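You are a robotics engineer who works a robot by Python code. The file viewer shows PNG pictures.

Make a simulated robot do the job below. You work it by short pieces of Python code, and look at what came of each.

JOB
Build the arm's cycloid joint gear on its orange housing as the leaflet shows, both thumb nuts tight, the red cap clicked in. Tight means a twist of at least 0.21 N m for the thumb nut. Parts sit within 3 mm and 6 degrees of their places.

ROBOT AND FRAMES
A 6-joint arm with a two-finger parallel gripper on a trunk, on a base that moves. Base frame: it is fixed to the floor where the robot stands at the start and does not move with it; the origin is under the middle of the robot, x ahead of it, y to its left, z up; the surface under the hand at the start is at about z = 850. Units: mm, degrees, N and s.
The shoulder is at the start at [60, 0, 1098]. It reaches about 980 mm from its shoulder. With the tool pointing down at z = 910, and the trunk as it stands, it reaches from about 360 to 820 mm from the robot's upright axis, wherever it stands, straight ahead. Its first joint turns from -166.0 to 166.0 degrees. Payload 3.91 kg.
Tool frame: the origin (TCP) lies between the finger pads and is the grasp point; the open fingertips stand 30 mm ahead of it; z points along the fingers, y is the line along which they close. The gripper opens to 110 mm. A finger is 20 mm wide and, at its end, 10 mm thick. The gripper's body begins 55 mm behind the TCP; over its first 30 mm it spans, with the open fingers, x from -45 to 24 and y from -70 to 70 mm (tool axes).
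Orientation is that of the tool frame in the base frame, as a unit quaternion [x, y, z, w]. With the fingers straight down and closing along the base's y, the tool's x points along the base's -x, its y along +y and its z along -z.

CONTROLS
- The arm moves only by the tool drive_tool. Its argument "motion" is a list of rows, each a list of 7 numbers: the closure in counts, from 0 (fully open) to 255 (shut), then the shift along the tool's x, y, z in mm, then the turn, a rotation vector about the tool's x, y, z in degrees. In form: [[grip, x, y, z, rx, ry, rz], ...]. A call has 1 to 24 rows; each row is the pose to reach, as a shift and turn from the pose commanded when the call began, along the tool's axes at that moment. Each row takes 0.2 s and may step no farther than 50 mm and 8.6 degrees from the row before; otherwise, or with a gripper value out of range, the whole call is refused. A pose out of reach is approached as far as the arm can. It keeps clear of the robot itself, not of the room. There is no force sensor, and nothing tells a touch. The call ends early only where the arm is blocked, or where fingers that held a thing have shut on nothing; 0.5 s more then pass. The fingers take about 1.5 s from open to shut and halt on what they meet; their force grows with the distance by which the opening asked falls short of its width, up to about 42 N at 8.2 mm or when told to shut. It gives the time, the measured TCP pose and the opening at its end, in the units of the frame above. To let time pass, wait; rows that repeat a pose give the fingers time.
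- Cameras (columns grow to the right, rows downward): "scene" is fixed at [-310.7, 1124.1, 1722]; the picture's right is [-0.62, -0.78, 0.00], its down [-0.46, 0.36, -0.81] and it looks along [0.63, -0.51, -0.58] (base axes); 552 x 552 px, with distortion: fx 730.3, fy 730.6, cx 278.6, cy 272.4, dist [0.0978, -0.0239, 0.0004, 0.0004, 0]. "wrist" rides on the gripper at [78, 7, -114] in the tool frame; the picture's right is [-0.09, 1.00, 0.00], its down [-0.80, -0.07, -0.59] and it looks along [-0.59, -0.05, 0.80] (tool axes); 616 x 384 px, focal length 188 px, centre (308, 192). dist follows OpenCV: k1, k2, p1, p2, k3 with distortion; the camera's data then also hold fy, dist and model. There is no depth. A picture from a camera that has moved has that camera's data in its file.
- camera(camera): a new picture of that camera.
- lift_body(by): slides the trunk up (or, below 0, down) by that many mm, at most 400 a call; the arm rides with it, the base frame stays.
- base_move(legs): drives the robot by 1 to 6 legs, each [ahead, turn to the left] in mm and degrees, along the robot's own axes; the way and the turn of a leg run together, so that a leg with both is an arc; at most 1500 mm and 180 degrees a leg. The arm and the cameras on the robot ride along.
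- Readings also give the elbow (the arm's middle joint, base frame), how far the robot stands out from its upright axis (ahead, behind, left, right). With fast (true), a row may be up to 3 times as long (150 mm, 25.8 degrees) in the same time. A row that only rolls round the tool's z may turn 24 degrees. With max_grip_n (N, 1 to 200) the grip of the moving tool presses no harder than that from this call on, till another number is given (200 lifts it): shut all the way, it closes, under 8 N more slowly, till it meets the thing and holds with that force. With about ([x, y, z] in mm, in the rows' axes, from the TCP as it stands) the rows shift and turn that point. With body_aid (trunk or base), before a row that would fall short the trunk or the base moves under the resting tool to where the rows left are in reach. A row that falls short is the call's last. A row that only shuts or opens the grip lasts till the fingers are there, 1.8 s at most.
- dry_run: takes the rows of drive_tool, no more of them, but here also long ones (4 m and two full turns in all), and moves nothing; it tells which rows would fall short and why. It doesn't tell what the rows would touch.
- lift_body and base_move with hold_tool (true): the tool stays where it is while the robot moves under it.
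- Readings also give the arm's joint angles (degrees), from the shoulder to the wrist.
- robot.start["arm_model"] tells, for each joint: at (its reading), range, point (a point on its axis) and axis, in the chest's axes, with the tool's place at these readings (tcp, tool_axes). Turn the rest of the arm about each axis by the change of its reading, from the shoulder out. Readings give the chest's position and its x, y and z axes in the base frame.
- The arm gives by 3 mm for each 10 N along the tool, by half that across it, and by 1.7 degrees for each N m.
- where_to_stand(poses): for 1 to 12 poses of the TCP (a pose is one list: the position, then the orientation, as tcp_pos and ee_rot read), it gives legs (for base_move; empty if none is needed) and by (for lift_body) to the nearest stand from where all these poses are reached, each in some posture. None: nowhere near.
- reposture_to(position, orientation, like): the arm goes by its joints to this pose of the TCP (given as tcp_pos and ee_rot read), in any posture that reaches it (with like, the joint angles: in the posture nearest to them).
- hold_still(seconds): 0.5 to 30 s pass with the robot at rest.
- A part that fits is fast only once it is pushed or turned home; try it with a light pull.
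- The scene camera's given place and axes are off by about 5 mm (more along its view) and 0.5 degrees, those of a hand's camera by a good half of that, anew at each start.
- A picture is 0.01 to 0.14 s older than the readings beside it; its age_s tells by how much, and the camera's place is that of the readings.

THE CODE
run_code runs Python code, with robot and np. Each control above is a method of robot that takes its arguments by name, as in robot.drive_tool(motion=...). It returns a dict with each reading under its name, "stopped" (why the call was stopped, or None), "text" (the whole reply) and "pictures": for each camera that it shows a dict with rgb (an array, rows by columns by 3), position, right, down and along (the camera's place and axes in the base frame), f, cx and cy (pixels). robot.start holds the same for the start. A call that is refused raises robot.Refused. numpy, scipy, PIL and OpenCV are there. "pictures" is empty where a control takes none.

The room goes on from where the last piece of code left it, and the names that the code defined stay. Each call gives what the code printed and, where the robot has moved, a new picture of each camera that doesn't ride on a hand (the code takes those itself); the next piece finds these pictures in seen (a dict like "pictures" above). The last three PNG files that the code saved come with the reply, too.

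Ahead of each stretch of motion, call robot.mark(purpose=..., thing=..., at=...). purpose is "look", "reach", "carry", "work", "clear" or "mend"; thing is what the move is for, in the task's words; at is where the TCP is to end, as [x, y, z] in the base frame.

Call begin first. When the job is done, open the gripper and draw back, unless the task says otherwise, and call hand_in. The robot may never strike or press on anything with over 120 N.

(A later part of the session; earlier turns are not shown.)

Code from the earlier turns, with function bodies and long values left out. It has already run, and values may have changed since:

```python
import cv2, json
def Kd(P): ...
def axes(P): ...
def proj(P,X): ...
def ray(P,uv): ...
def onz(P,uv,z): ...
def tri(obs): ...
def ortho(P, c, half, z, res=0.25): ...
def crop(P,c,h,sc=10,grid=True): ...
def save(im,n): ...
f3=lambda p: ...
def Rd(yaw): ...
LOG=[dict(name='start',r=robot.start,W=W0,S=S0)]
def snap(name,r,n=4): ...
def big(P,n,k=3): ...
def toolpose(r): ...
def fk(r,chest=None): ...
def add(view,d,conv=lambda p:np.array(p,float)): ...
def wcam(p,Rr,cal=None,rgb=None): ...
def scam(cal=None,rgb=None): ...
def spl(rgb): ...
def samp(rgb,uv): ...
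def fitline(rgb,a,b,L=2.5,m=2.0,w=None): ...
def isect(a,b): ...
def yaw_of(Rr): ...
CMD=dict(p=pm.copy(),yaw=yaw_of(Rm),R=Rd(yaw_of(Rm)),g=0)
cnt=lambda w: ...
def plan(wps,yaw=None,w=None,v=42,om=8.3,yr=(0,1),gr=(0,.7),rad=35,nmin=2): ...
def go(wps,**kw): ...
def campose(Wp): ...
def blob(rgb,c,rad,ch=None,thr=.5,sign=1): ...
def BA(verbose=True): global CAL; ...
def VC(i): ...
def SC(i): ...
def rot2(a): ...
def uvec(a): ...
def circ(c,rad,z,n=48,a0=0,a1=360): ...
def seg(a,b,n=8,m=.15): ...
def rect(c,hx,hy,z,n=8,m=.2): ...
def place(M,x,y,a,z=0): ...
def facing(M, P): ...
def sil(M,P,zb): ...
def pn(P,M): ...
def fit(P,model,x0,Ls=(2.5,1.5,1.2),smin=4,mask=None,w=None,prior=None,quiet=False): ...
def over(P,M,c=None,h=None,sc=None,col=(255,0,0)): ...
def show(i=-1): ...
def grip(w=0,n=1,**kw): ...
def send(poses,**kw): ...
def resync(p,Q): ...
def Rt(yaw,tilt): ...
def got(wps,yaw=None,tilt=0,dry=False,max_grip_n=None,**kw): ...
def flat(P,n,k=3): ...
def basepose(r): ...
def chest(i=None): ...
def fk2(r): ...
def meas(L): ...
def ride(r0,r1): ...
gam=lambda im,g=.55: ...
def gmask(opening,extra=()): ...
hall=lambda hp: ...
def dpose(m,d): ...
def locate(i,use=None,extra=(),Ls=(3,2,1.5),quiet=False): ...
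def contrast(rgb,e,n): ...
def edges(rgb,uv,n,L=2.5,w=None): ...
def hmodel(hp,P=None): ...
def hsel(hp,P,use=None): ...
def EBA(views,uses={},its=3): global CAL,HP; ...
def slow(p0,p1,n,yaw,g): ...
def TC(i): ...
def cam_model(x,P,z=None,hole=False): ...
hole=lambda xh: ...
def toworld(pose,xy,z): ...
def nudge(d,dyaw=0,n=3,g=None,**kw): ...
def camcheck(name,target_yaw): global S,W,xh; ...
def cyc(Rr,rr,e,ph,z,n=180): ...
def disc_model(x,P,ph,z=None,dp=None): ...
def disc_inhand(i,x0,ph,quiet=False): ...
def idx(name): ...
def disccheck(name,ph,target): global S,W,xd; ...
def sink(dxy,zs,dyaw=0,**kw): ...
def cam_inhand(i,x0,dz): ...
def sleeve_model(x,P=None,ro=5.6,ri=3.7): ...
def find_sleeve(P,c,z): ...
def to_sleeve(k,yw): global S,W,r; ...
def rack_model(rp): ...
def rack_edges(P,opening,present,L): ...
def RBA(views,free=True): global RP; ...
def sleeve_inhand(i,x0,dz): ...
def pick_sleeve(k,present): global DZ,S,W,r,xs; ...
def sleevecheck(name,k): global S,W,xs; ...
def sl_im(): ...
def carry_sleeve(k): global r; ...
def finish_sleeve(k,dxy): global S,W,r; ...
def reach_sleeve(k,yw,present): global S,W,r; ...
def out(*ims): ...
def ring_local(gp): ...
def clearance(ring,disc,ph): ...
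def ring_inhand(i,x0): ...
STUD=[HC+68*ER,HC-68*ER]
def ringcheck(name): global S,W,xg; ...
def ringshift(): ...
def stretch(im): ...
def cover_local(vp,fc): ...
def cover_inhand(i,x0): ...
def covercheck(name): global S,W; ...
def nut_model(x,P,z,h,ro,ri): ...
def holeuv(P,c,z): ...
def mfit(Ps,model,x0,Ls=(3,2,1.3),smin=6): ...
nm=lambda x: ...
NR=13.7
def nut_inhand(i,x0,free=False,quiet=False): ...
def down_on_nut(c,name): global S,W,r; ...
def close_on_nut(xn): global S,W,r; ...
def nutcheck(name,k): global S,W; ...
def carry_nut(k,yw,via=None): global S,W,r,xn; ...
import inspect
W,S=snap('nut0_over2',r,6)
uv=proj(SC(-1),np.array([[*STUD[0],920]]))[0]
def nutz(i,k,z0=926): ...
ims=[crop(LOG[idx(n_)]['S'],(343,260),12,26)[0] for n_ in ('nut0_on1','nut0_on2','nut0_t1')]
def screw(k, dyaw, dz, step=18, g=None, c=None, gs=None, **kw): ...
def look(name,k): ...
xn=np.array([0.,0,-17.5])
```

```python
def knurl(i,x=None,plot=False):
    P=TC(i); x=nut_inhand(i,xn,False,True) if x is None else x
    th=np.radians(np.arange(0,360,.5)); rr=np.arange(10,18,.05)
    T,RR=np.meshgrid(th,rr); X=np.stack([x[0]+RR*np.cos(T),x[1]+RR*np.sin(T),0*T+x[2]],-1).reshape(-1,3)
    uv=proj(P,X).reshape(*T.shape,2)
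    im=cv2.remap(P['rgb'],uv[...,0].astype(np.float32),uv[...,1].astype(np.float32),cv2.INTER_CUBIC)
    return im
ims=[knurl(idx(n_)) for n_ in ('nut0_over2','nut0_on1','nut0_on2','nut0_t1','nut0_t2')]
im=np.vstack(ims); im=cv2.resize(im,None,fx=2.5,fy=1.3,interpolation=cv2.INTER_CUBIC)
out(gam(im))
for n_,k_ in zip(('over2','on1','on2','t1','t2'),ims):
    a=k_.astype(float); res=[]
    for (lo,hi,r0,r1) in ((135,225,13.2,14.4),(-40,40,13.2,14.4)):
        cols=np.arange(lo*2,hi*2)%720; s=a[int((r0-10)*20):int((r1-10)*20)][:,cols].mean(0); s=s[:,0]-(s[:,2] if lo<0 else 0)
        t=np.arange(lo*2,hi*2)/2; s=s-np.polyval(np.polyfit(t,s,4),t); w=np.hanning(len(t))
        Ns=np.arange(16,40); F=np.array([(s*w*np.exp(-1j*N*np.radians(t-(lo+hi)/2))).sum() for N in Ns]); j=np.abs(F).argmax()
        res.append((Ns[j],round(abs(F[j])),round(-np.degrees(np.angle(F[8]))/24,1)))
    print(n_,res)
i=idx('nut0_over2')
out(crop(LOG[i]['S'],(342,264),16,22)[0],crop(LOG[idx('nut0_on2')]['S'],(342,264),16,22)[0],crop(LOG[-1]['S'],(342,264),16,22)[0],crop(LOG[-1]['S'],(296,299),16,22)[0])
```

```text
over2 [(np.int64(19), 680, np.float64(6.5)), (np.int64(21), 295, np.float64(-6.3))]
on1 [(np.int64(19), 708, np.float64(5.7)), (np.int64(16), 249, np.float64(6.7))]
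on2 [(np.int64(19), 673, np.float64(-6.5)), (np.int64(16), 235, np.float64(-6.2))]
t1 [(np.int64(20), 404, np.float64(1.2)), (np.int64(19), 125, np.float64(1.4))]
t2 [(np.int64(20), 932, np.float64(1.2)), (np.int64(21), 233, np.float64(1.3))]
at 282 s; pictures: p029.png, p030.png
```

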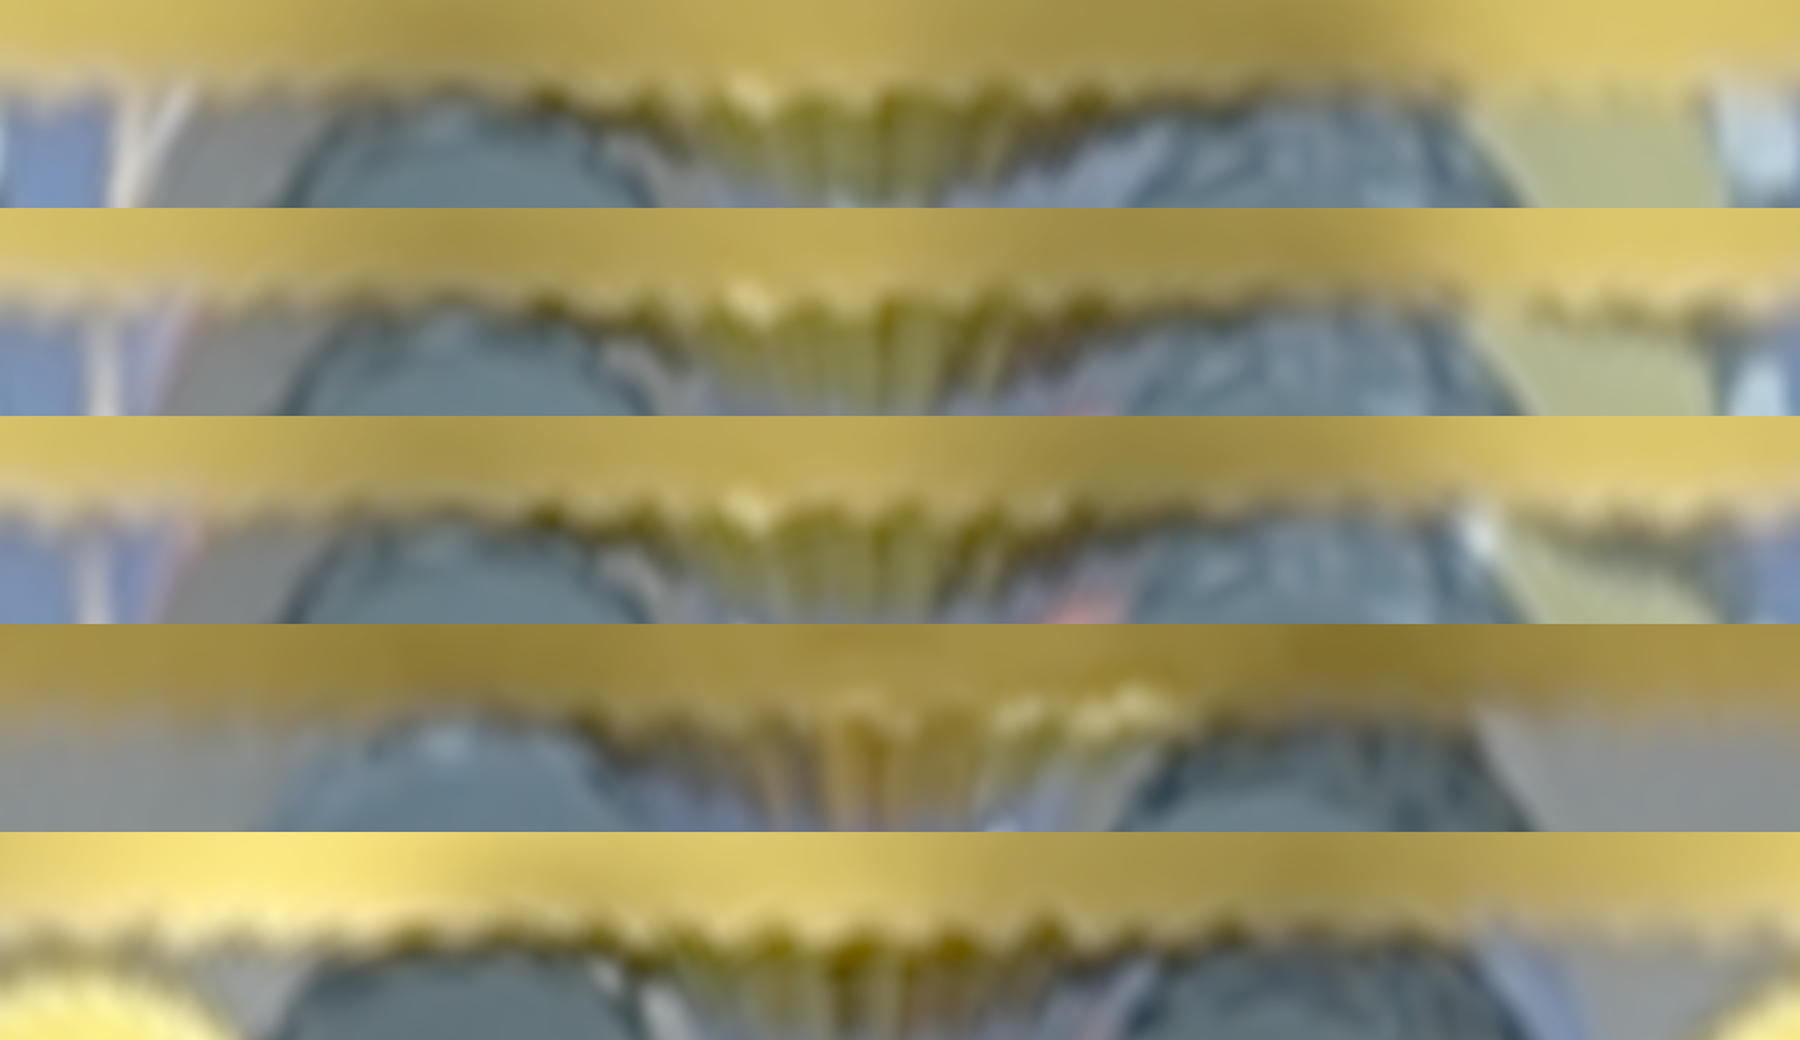

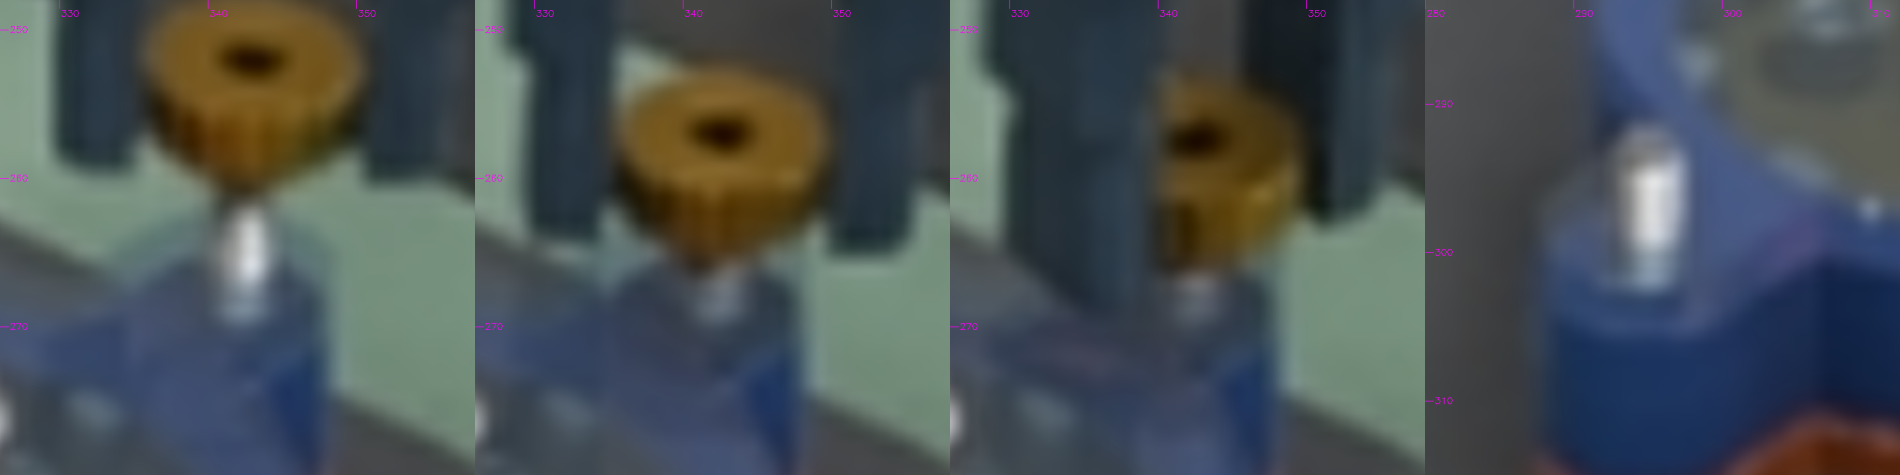

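```python
def rewind(k,yaw,z,w=37,step=23.5):
    dyaw=yaw-CMD['yaw']; n=2
    while True:
        sp=np.minimum(1,np.minimum((np.arange(n)+1)/2.5,(n-np.arange(n))/2.5))
        if sp.sum()*step>=abs(dyaw): break
        n+=1
    u=np.r_[0,np.cumsum(sp)/sp.sum()]; dz=z-CMD['p'][2]
    rows=[[cnt(w),0.,0.,float(-dz*min(1,3*t)),0.,0.,float(-dyaw*t)] for t in u]
    r=robot.drive_tool(motion=rows)
    CMD.update(p=np.r_[CMD['p'][:2],z],yaw=yaw,R=Rd(yaw),g=cnt(w))
    pm,Rm=toolpose(r)
    print('t',r['time'],'cmd',CMD['p'],round(CMD['yaw'],2),'err',pm-CMD['p'],'rot err',np.degrees((Rm*CMD['R'].inv()).as_rotvec()),'open',r['opening'],'J',r['joint angles'],'stopped',r['stopped'])
    if r['stopped']: print(r['text']); resync(pm,Rm)
    return r
robot.mark(purpose='work',thing='first thumb nut',at=[*STUD[0],941])
r=rewind(0,137,941.5)
look('nut0_rw1',0)
out(*[crop(LOG[idx(n_)]['S'],(342,262),12,26)[0] for n_ in ('nut0_on2','nut0_rw1')],*[crop(LOG[idx(n_)]['W'],(307,172),22,14)[0] for n_ in ('nut0_on2','nut0_rw1')])
for n_ in ('nut0_over2','nut0_on1','nut0_on2','nut0_rw1'): print(n_,blob(LOG[idx(n_)]['S']['rgb'],(342.7,{'nut0_over2':252,'nut0_on1':255.5}.get(n_,257.2)),2.6,ch=[1,0,0],sign=-1))
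```

```text
t 285.8 cmd [500.6  315.31 941.5 ] 137 err [-1.3   0.29  0.1 ] rot err [-0.11  0.04  0.04] open 37.1 J [35.2, 22.4, 0.0, 129.1, -0.1, 28.6, -162.9] stopped None
fit [ 0.03 -0.49  0.97 -0.15  0.01  0.13] n 50 / 140 med 0.067
pose [499.86 314.7  942.24] vs cmd [-0.74 -0.6   0.74] [-0.2   0.08  0.14]
nut bottom [499.81 314.59 909.84] off [-0.79 -0.62] slip [ 0.63 -1.16]
nut top, lat [925.99  -0.18] in hand [  0.33  -1.14 -17.01]
nut0_over2 [343.02 252.08]
nut0_on1 [342.76 255.61]
nut0_on2 [342.65 256.99]
nut0_rw1 [342.66 257.51]
at 286 s; pictures: scene, p031.png, p032.png
```

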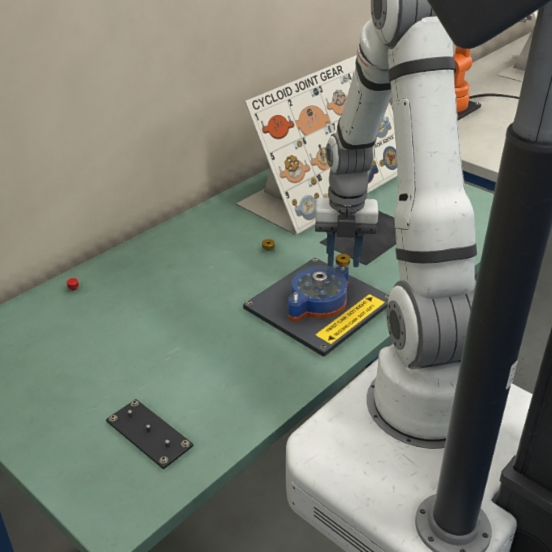

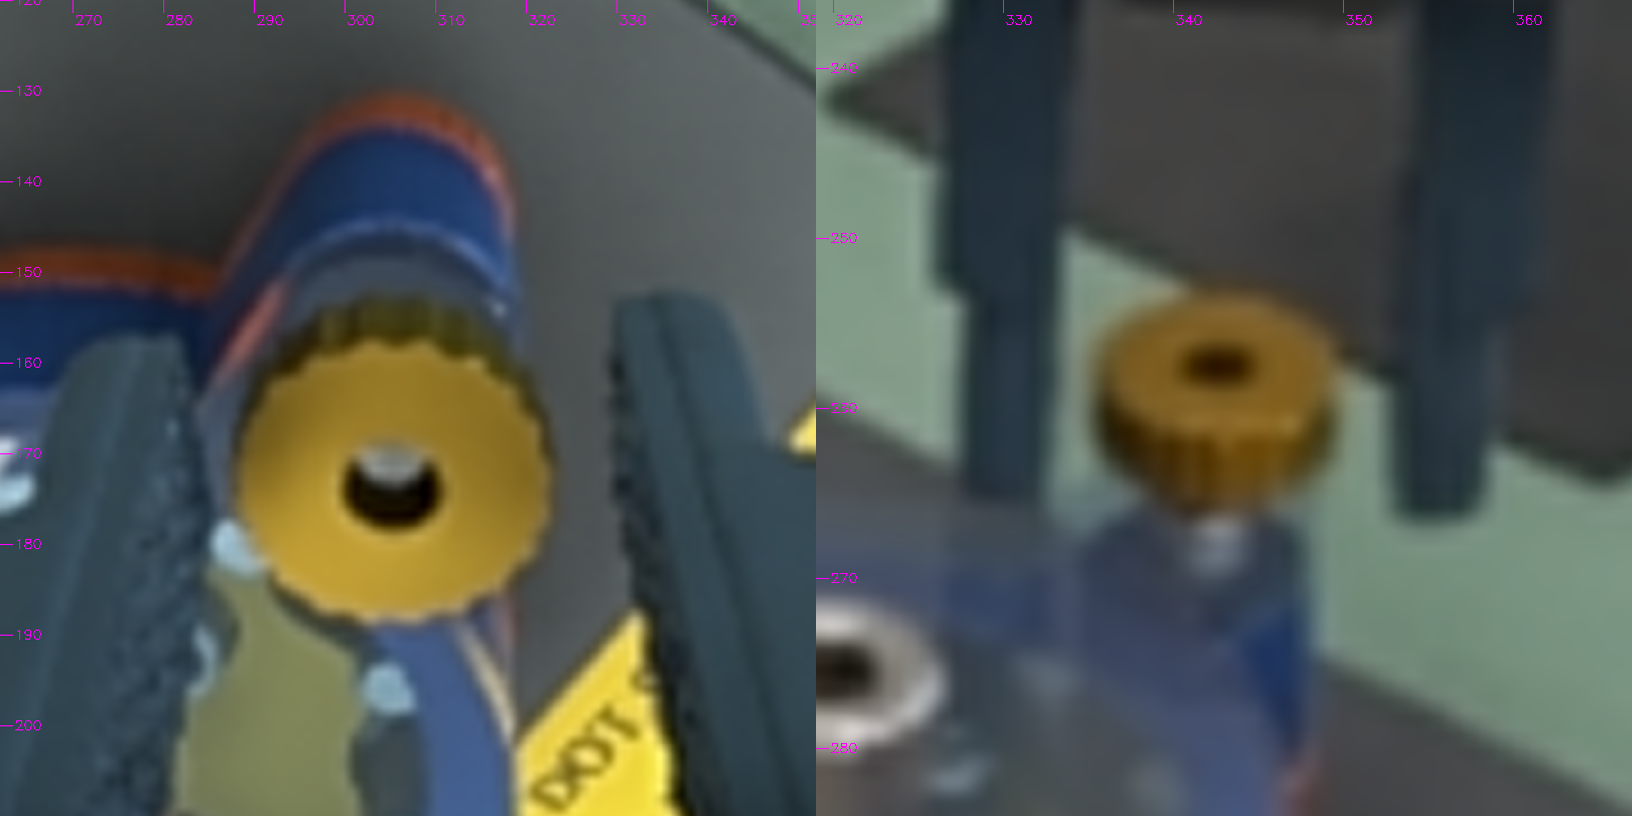

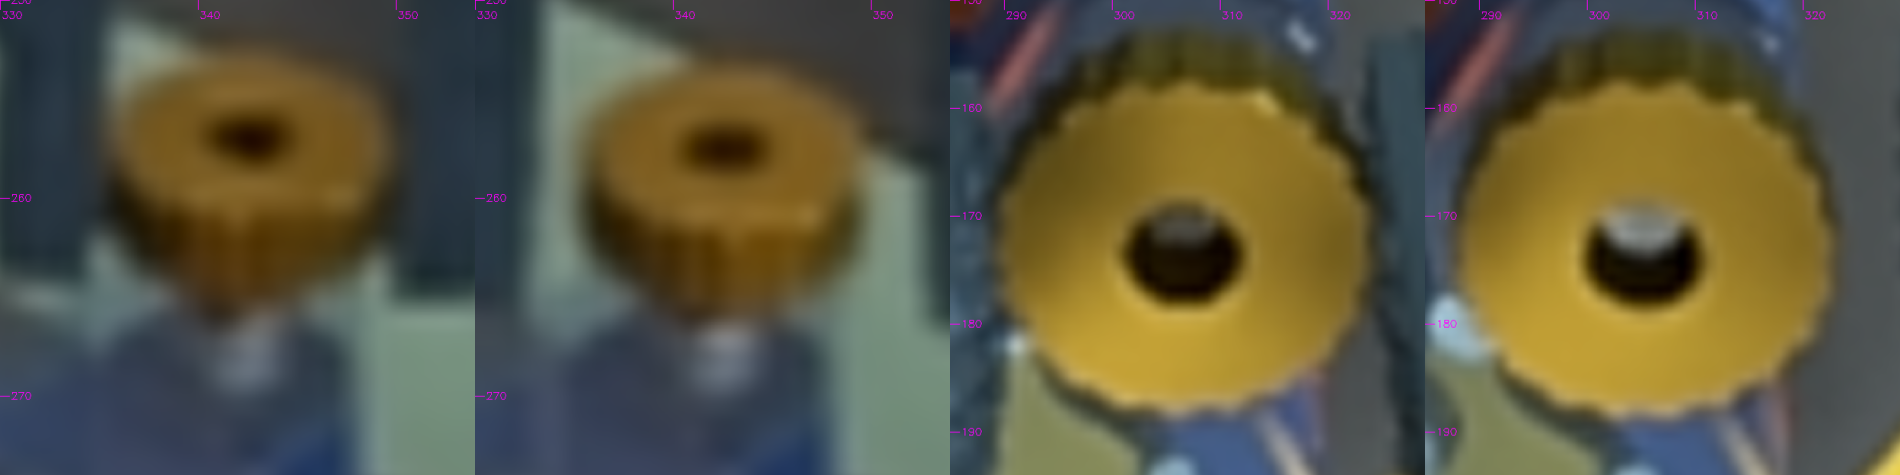

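```python
def kphase(i):
    a=knurl(i).astype(float); res=[]
    for (lo,hi,r0,r1) in ((135,225,13.2,14.4),(-45,45,13.2,14.4)):
        cols=np.arange(lo*2,hi*2)%720; s=a[int((r0-10)*20):int((r1-10)*20)][:,cols].mean(0); s=s[:,0]-(s[:,2] if lo<0 else 0)
        t=np.arange(lo*2,hi*2)/2; s=s-np.polyval(np.polyfit(t,s,4),t); w=np.hanning(len(t))
        F=(s*w*np.exp(-1j*20*np.radians(t-(lo+hi)/2))).sum(); res.append((round(abs(F)),round(float(-np.degrees(np.angle(F))/20),1)))
    return res
print(kphase(-1))
C0=STUD[0]+[.3,.3]
r=send([((*C0,941.3),137,cnt(31)),((*C0,941.3),137,255)],max_grip_n=16)
W,S=snap('nut0_g2',r); print(kphase(-1))
r=screw(0,-180,-1.3,step=20,c=STUD[0]+[.1,.1])
look('nut0_t3',0); print(kphase(-1)); print(blob(S['rgb'],(342.7,257.8),2.6,ch=[1,0,0],sign=-1))
```

```text
[(716, 1.6), (373, 1.6)]
t 287.1 cmd [500.9  315.51 941.3 ] 137 err [-0.7   0.69  0.1 ] rot err [-0.   -0.    0.04] open 26.8 J [35.1, 22.4, 0.0, 129.0, 0.0, 28.5, -163.0] stopped None
[(573, 1.0), (376, 0.8)]
t 289.7 cmd [500.7  315.31 940.  ] -43.0 err [-0.3   0.59  0.8 ] rot err [-0.19 -0.17  0.04] open 26.8 J [35.1, 22.4, 0.0, 129.3, -0.1, 28.1, 17.3] stopped None
fit [ 0.29  0.33  0.98  0.03 -0.03  0.03] n 79 / 160 med 0.073
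pose [500.67 315.77 941.72] vs cmd [-0.03  0.46  1.72] [-0.16 -0.16 -0.  ]
nut bottom [500.76 315.68 909.32] off [0.16 0.47] slip [ 0.8 -0.1]
nut top, lat [925.1    0.44] in hand [ -0.08   0.   -16.1 ]
[(779, 3.1), (214, 1.9)]
[342.59 257.63]
at 290 s; pictures: scene, p033.png
```

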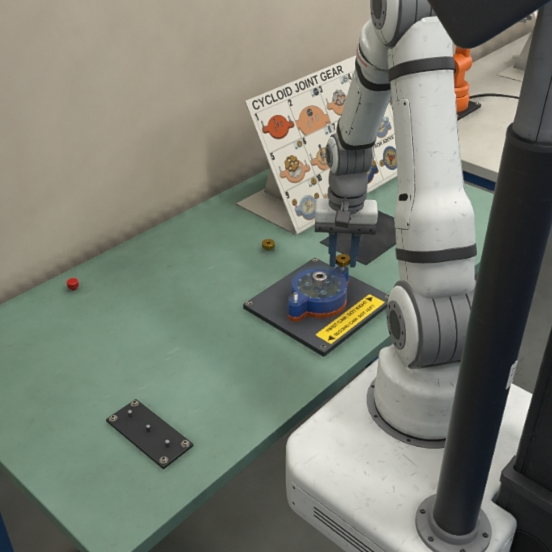

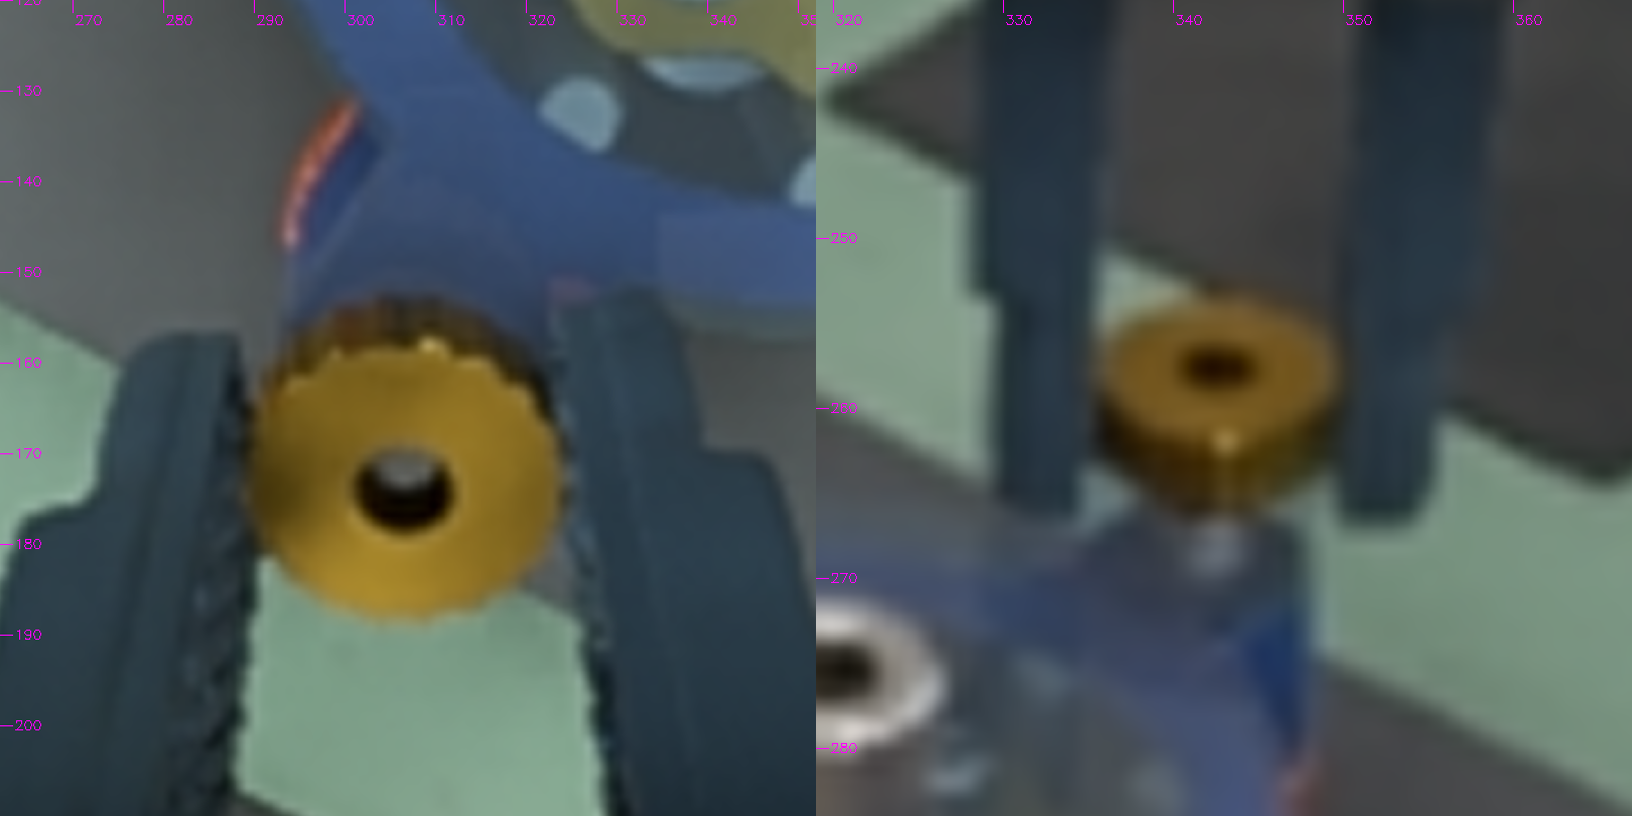

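```python
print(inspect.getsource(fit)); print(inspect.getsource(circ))
names=('nut0_on1','nut0_on2','nut0_t1','nut0_t2','nut0_rw1','nut0_g2','nut0_t3')
def holeprof(i):
    P=TC(i); x=nut_inhand(i,xn,False,True)
    x=np.r_[fit(P,lambda q:circ(q,4.3,x[2],40),x[:2],quiet=True,smin=6),x[2]] if False else x
    t=np.arange(-7,7,.02); pr=[]
    for l in (-.8,0,.8):
        X=np.stack([x[0]+t,x[1]+l+0*t+0.09*t,x[2]+0*t],1); pr.append(samp(P['rgb'],proj(P,X)))
    return t,np.mean(pr,0)
import matplotlib
for n_ in names:
    t,p=holeprof(idx(n_)); b=p.mean(1); m=(t>-3.2)&(t<2.2); g=np.gradient(b,t); j=np.argmin(np.where(m,g,1e9))
    lo=b[(t>0)&(t<3)].min(); hi=b[(t>-3.2)&(t<-1)].max(); jj=np.where((t>-2.6)&(b<(lo+hi)/2))[0][0]
    print(n_,round(t[j],2),round(t[jj],2),round(lo),round(hi))
out(*[crop(LOG[idx(n_)]['W'],(306,173),9,15,False)[0] for n_ in names])
out(*[crop(LOG[idx(n_)]['S'],(342,262),12,26)[0] for n_ in ('nut0_on2','nut0_g2','nut0_t3')])
```

```text
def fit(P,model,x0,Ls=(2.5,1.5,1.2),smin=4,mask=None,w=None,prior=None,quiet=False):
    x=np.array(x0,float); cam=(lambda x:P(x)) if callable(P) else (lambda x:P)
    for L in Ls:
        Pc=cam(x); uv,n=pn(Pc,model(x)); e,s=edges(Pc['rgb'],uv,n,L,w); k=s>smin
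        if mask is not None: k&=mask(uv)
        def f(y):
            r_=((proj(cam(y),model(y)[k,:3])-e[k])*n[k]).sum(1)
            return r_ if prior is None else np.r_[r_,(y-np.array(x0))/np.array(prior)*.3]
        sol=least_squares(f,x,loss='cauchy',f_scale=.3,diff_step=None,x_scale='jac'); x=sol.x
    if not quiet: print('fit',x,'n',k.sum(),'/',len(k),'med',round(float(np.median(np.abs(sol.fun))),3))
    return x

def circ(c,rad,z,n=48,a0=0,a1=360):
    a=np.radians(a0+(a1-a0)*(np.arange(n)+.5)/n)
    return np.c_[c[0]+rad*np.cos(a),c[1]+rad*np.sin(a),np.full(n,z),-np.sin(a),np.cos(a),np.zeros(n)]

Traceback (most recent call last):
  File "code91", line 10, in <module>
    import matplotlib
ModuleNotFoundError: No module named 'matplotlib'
at 290 s; pictures: none, as the robot has not moved
```

```python
def studedge(i):
    t,p=holeprof(i); b=p[:,2]*.5+p[:,1]*.5; m=(t>-3.0)&(t<3); g=np.gradient(b,t); j=np.argmin(np.where(m,g,1e9))
    lo=b[(t>0)&(t<3.6)].min(); hi=b[(t>-2.8)&(t<-1)].max(); jj=np.where((t>-2.6)&(b<(lo+hi)/2))[0][0]
    return round(t[j],2),round(t[jj],2),round(lo),round(hi)
for n_ in names[1:]: print(n_,studedge(idx(n_)))
out(*[crop(LOG[idx(n_)]['W'],(306,173),9,15,False)[0] for n_ in names])
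out(*[crop(LOG[idx(n_)]['S'],(342,262),12,26)[0] for n_ in ('nut0_on2','nut0_g2','nut0_t3')])
```

```text
nut0_on2 (np.float64(-1.2), np.float64(-1.12), 4, 67)
nut0_t1 (np.float64(-0.6), np.float64(-0.56), 21, 34)
nut0_t2 (np.float64(-0.82), np.float64(-0.7), 0, 124)
nut0_rw1 (np.float64(-0.84), np.float64(-0.78), 4, 134)
nut0_g2 (np.float64(-0.68), np.float64(-0.68), 8, 89)
nut0_t3 (np.float64(-0.48), np.float64(-0.38), 2, 89)
at 290 s; pictures: p034.png, p035.png
```

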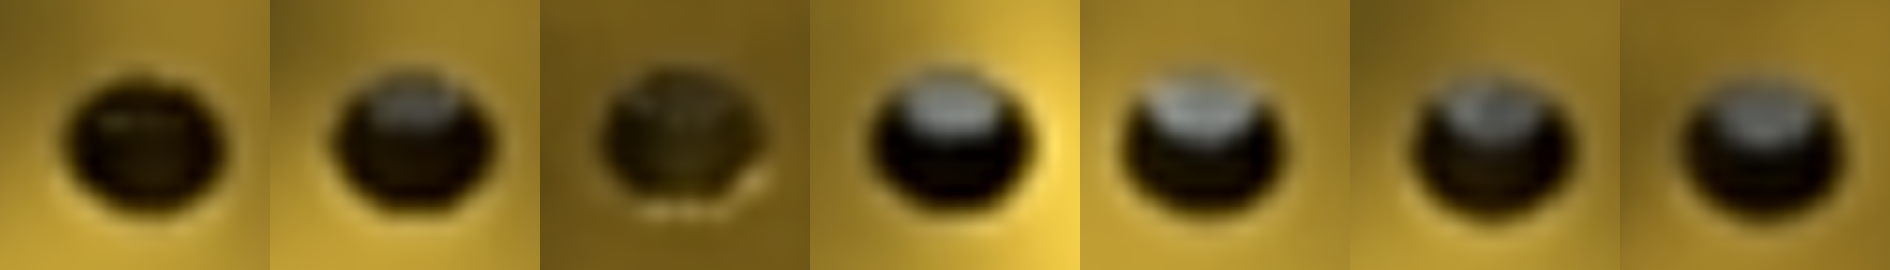

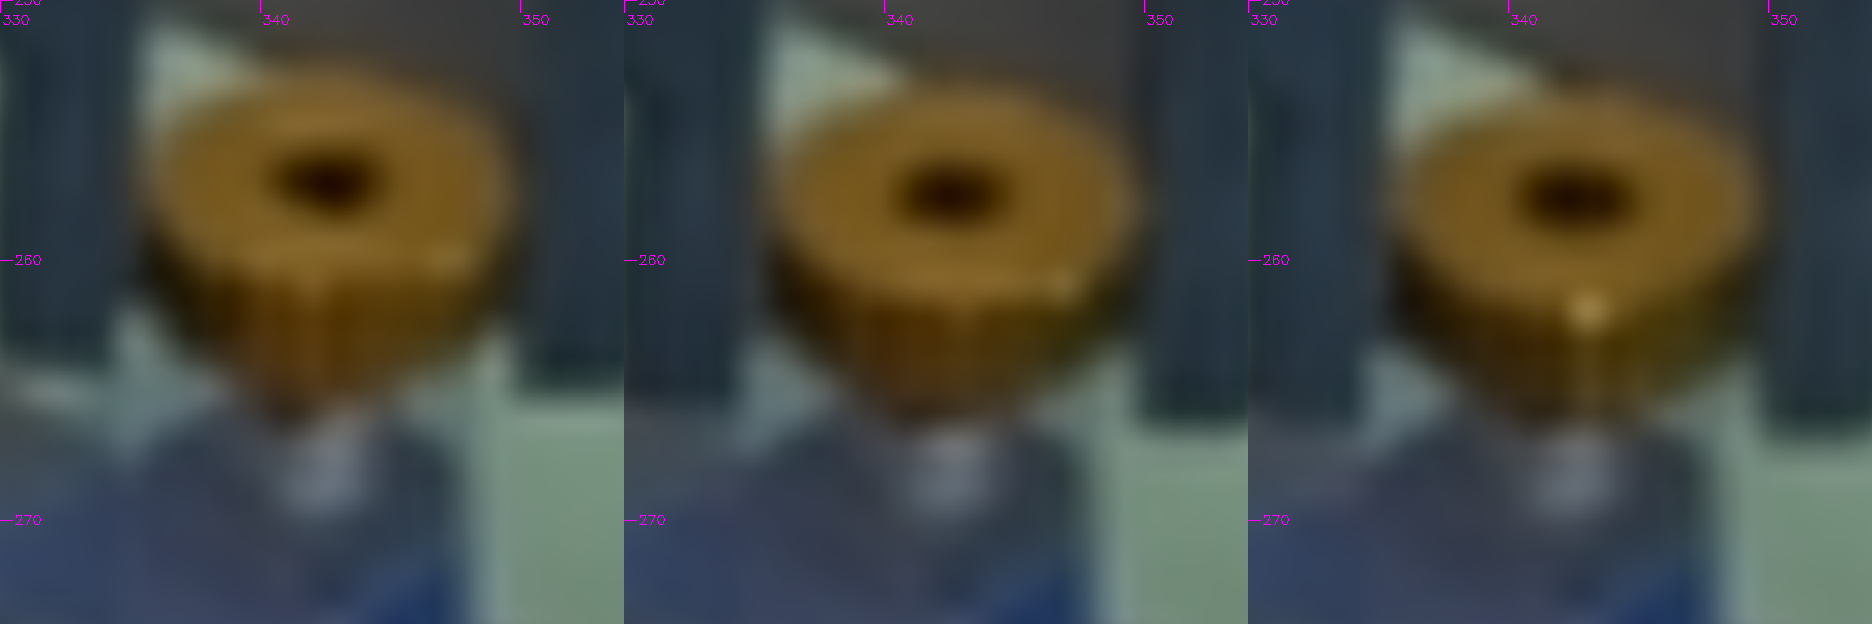

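```python
r=screw(0,-144,-.5,step=20,c=STUD[0]+[.1,.1])
look('nut0_t4',0); print(kphase(-1),studedge(-1))
```

```text
t 291.9 cmd [500.7  315.31 939.5 ] -187.0 err [-0.2   0.49  0.8 ] rot err [ 0.01  0.11 -0.22] open 26.8 J [35.2, 22.6, 0.0, 129.0, 0.1, 28.4, 161.1] stopped None
fit [-0.1  -0.22  0.54 -0.07  0.01  0.07] n 51 / 160 med 0.062
pose [500.83 315.64 940.35] vs cmd [0.13 0.34 0.85] [-0.02  0.03 -0.1 ]
nut bottom [500.81 315.63 907.95] off [0.21 0.42] slip [ 0.92 -0.01]
nut top, lat [924.08  -0.4 ] in hand [  0.21   0.04 -16.33]
[(822, 1.9), (244, 0.9)] (np.float64(-0.44), np.float64(-0.28), 5, 171)
at 292 s; pictures: scene, p036.png
```

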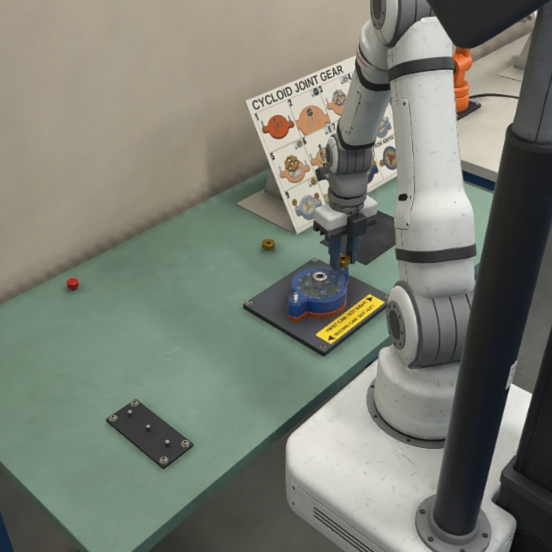

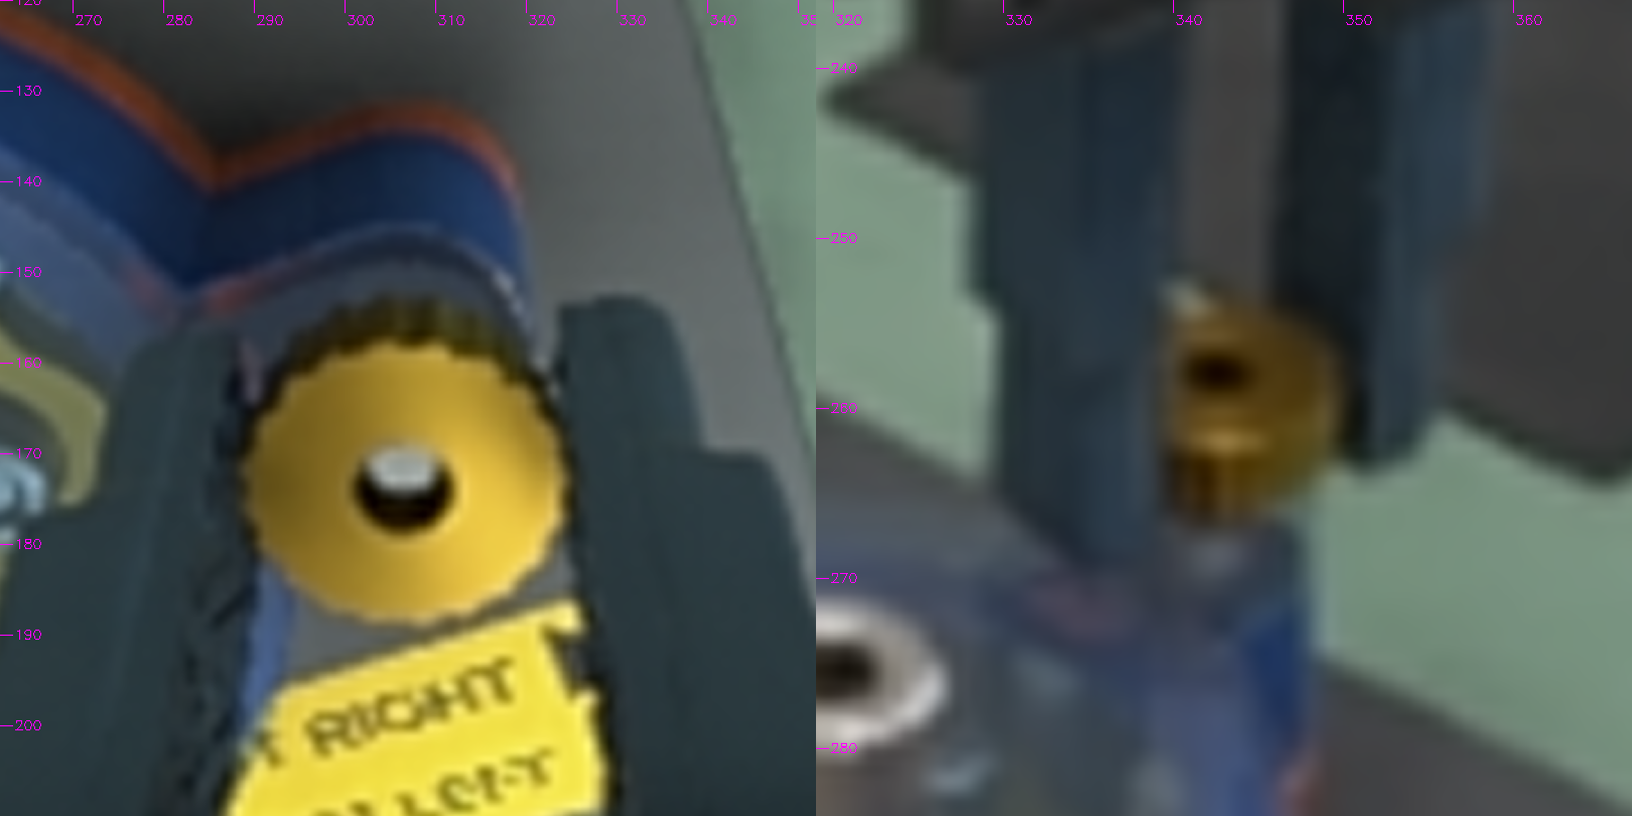

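```python
def regrip(k,yaw,z,F=16,w=36,step=23.5):
    dyaw=yaw-CMD['yaw']; n=2
    while True:
        sp=np.minimum(1,np.minimum((np.arange(n)+1)/2.5,(n-np.arange(n))/2.5))
        if sp.sum()*step>=abs(dyaw): break
        n+=1
    u=np.r_[0,np.cumsum(sp)/sp.sum()]; dz=z-CMD['p'][2]
    rows=[[cnt(w),0.,0.,float(-dz*min(1,3*t)),0.,0.,float(-dyaw*t)] for t in u]
    rows[-1][0]=rows[-2][0]=cnt(32)
    rows.append([255]+rows[-1][1:])
    r=robot.drive_tool(motion=rows,max_grip_n=F)
    CMD.update(p=np.r_[CMD['p'][:2],z],yaw=yaw,R=Rd(yaw),g=255)
    pm,Rm=toolpose(r)
    print('t',r['time'],'cmd',CMD['p'],round(CMD['yaw'],2),'err',pm-CMD['p'],'rot err',np.degrees((Rm*CMD['R'].inv()).as_rotvec()),'open',r['opening'],'J',r['joint angles'],'stopped',r['stopped'])
    if r['stopped']: print(r['text']); resync(pm,Rm)
    assert not r['stopped'] and 24<r['opening']<29
    return r
robot.mark(purpose='work',thing='first thumb nut',at=[*STUD[0],939])
r=regrip(0,137,940.4); W,S=snap('nut0_g3',r); print(kphase(-1),studedge(-1),blob(S['rgb'],(342.7,258),2.6,ch=[1,0,0],sign=-1))
r=screw(0,-324,-1.5,step=21,c=STUD[0]+[.1,.1])
look('nut0_t5',0); print(kphase(-1),studedge(-1))
```

```text
t 296.9 cmd [500.7  315.31 940.4 ] 137 err [-0.1   0.49  0.  ] rot err [-0.11  0.04 -0.07] open 27.3 J [35.1, 22.6, 0.0, 129.0, -0.2, 28.5, -162.7] stopped None
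[(684, 0.3), (301, 0.4)] (np.float64(-0.48), np.float64(-0.3), 8, 124) [342.56 257.95]
t 301.2 cmd [500.7  315.31 938.9 ] -187.0 err [0.   0.09 0.1 ] rot err [-0.11  0.01  0.23] open 27.2 J [35.0, 22.7, 0.0, 129.1, -0.2, 28.2, 161.2] stopped None
fit [ 0.36 -0.03  0.63 -0.04  0.01 -0.04] n 49 / 160 med 0.053
pose [500.92 315.64 939.29] vs cmd [0.22 0.33 0.39] [-0.13  0.02  0.18]
nut bottom [500.91 315.57 906.89] off [0.31 0.36] slip [ 0.95 -0.02]
nut top, lat [922.9   -0.38] in hand [  0.53   0.01 -16.8 ]
[(944, 1.4), (247, 1.1)] (np.float64(0.44), np.float64(0.58), -3, 184)
at 301 s; pictures: scene, p037.png
```

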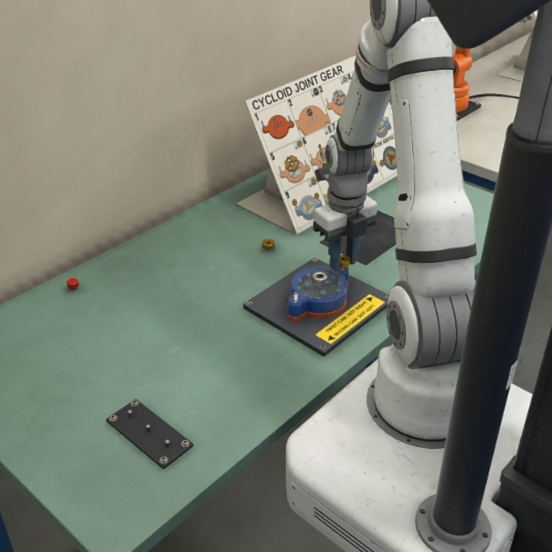

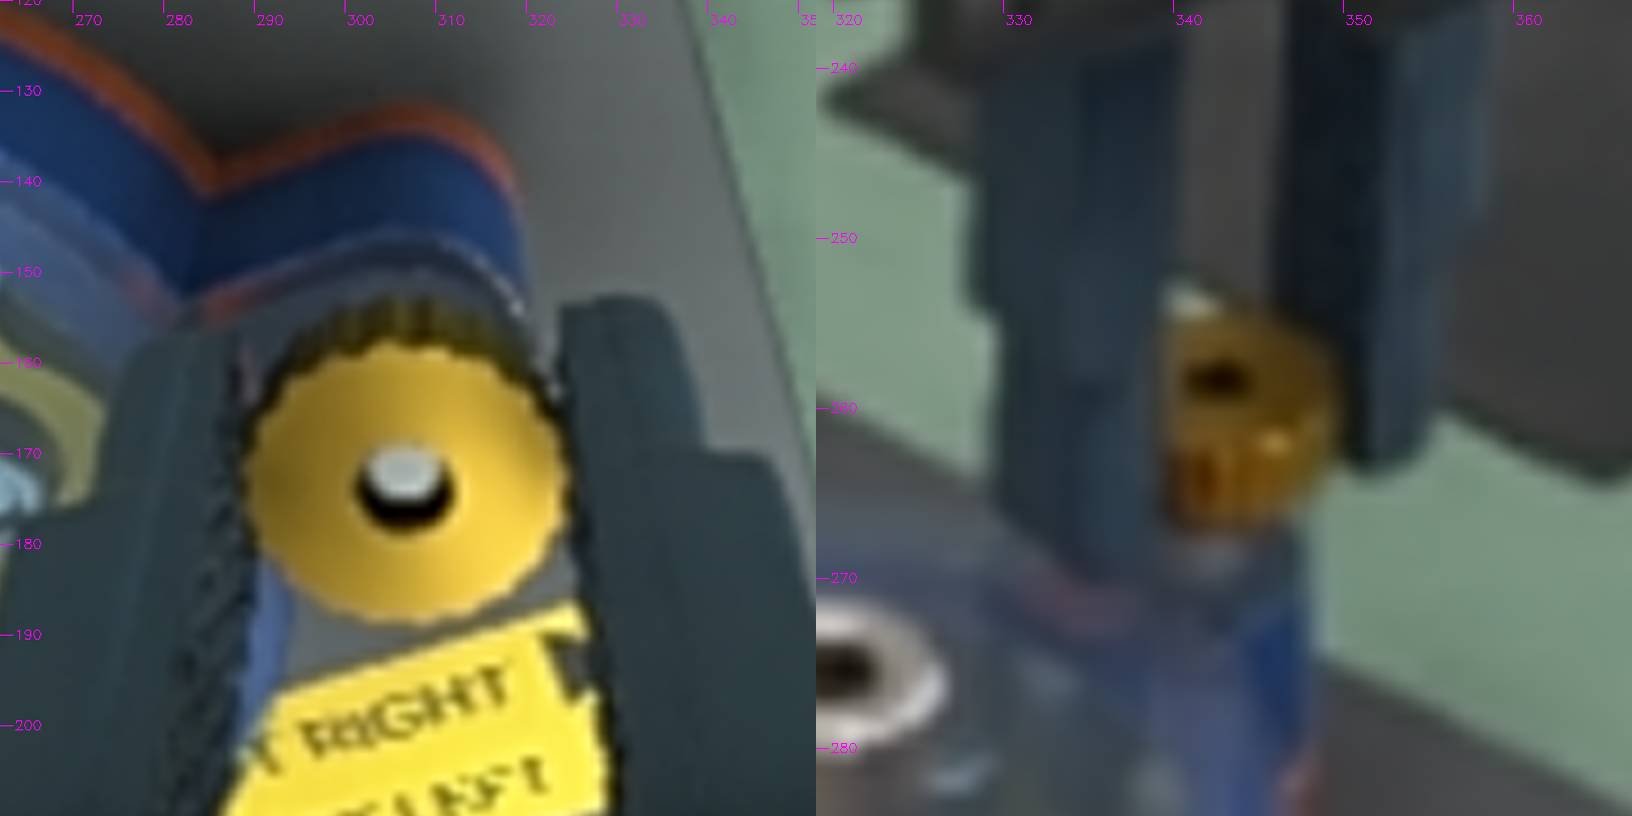

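```python
r=regrip(0,137,939.8); W,S=snap('nut0_g4',r); print(kphase(-1),studedge(-1),blob(S['rgb'],(342.7,258.4),2.6,ch=[1,0,0],sign=-1))
look('nut0_g4b',0)
r=screw(0,-180,-.8,step=21,c=STUD[0]+[.1,.1])
look('nut0_t6',0); print(kphase(-1),studedge(-1),blob(S['rgb'],(342.7,258.6),2.6,ch=[1,0,0],sign=-1))
```

```text
t 306.0 cmd [500.7  315.31 939.8 ] 137 err [0.9  0.69 0.7 ] rot err [0.4  0.09 0.18] open 27.4 J [35.3, 22.5, 0.0, 129.0, 0.7, 28.7, -163.8] stopped None
[(584, 0.3), (356, -0.4)] (np.float64(0.58), np.float64(0.62), 5, 150) [342.62 258.51]
fit [-0.24 -1.02  1.   -0.22  0.02  0.02] n 50 / 140 med 0.072
pose [500.4  315.46 941.52] vs cmd [-0.29  0.15  1.72] [0.17 0.07 0.13]
nut bottom [500.36 315.55 909.12] off [-0.24  0.35] slip [-0.42  0.08]
nut top, lat [923.96  -0.02] in hand [ -0.5    0.09 -17.37]
t 308.7 cmd [500.7  315.31 939.  ] -43.0 err [-0.1   1.09  1.4 ] rot err [ 0.06 -0.15  0.04] open 27.4 J [35.1, 22.7, 0.0, 129.0, 0.1, 28.3, 17.0] stopped None
fit [ 0.39 -0.55  0.86  0.01  0.01  0.01] n 78 / 160 med 0.069
pose [500.92 315.47 940.89] vs cmd [0.22 0.16 1.89] [ 0.08 -0.04  0.04]
nut bottom [500.94 315.52 908.49] off [0.34 0.31] slip [-0.38  0.06]
nut top, lat [922.88   0.44] in hand [ -0.58   0.08 -17.16]
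[(703, 3.2), (239, 1.7)] (np.float64(0.9), np.float64(1.08), 3, 124) [342.45 258.61]
at 309 s; pictures: scene, p038.png, p039.png
```

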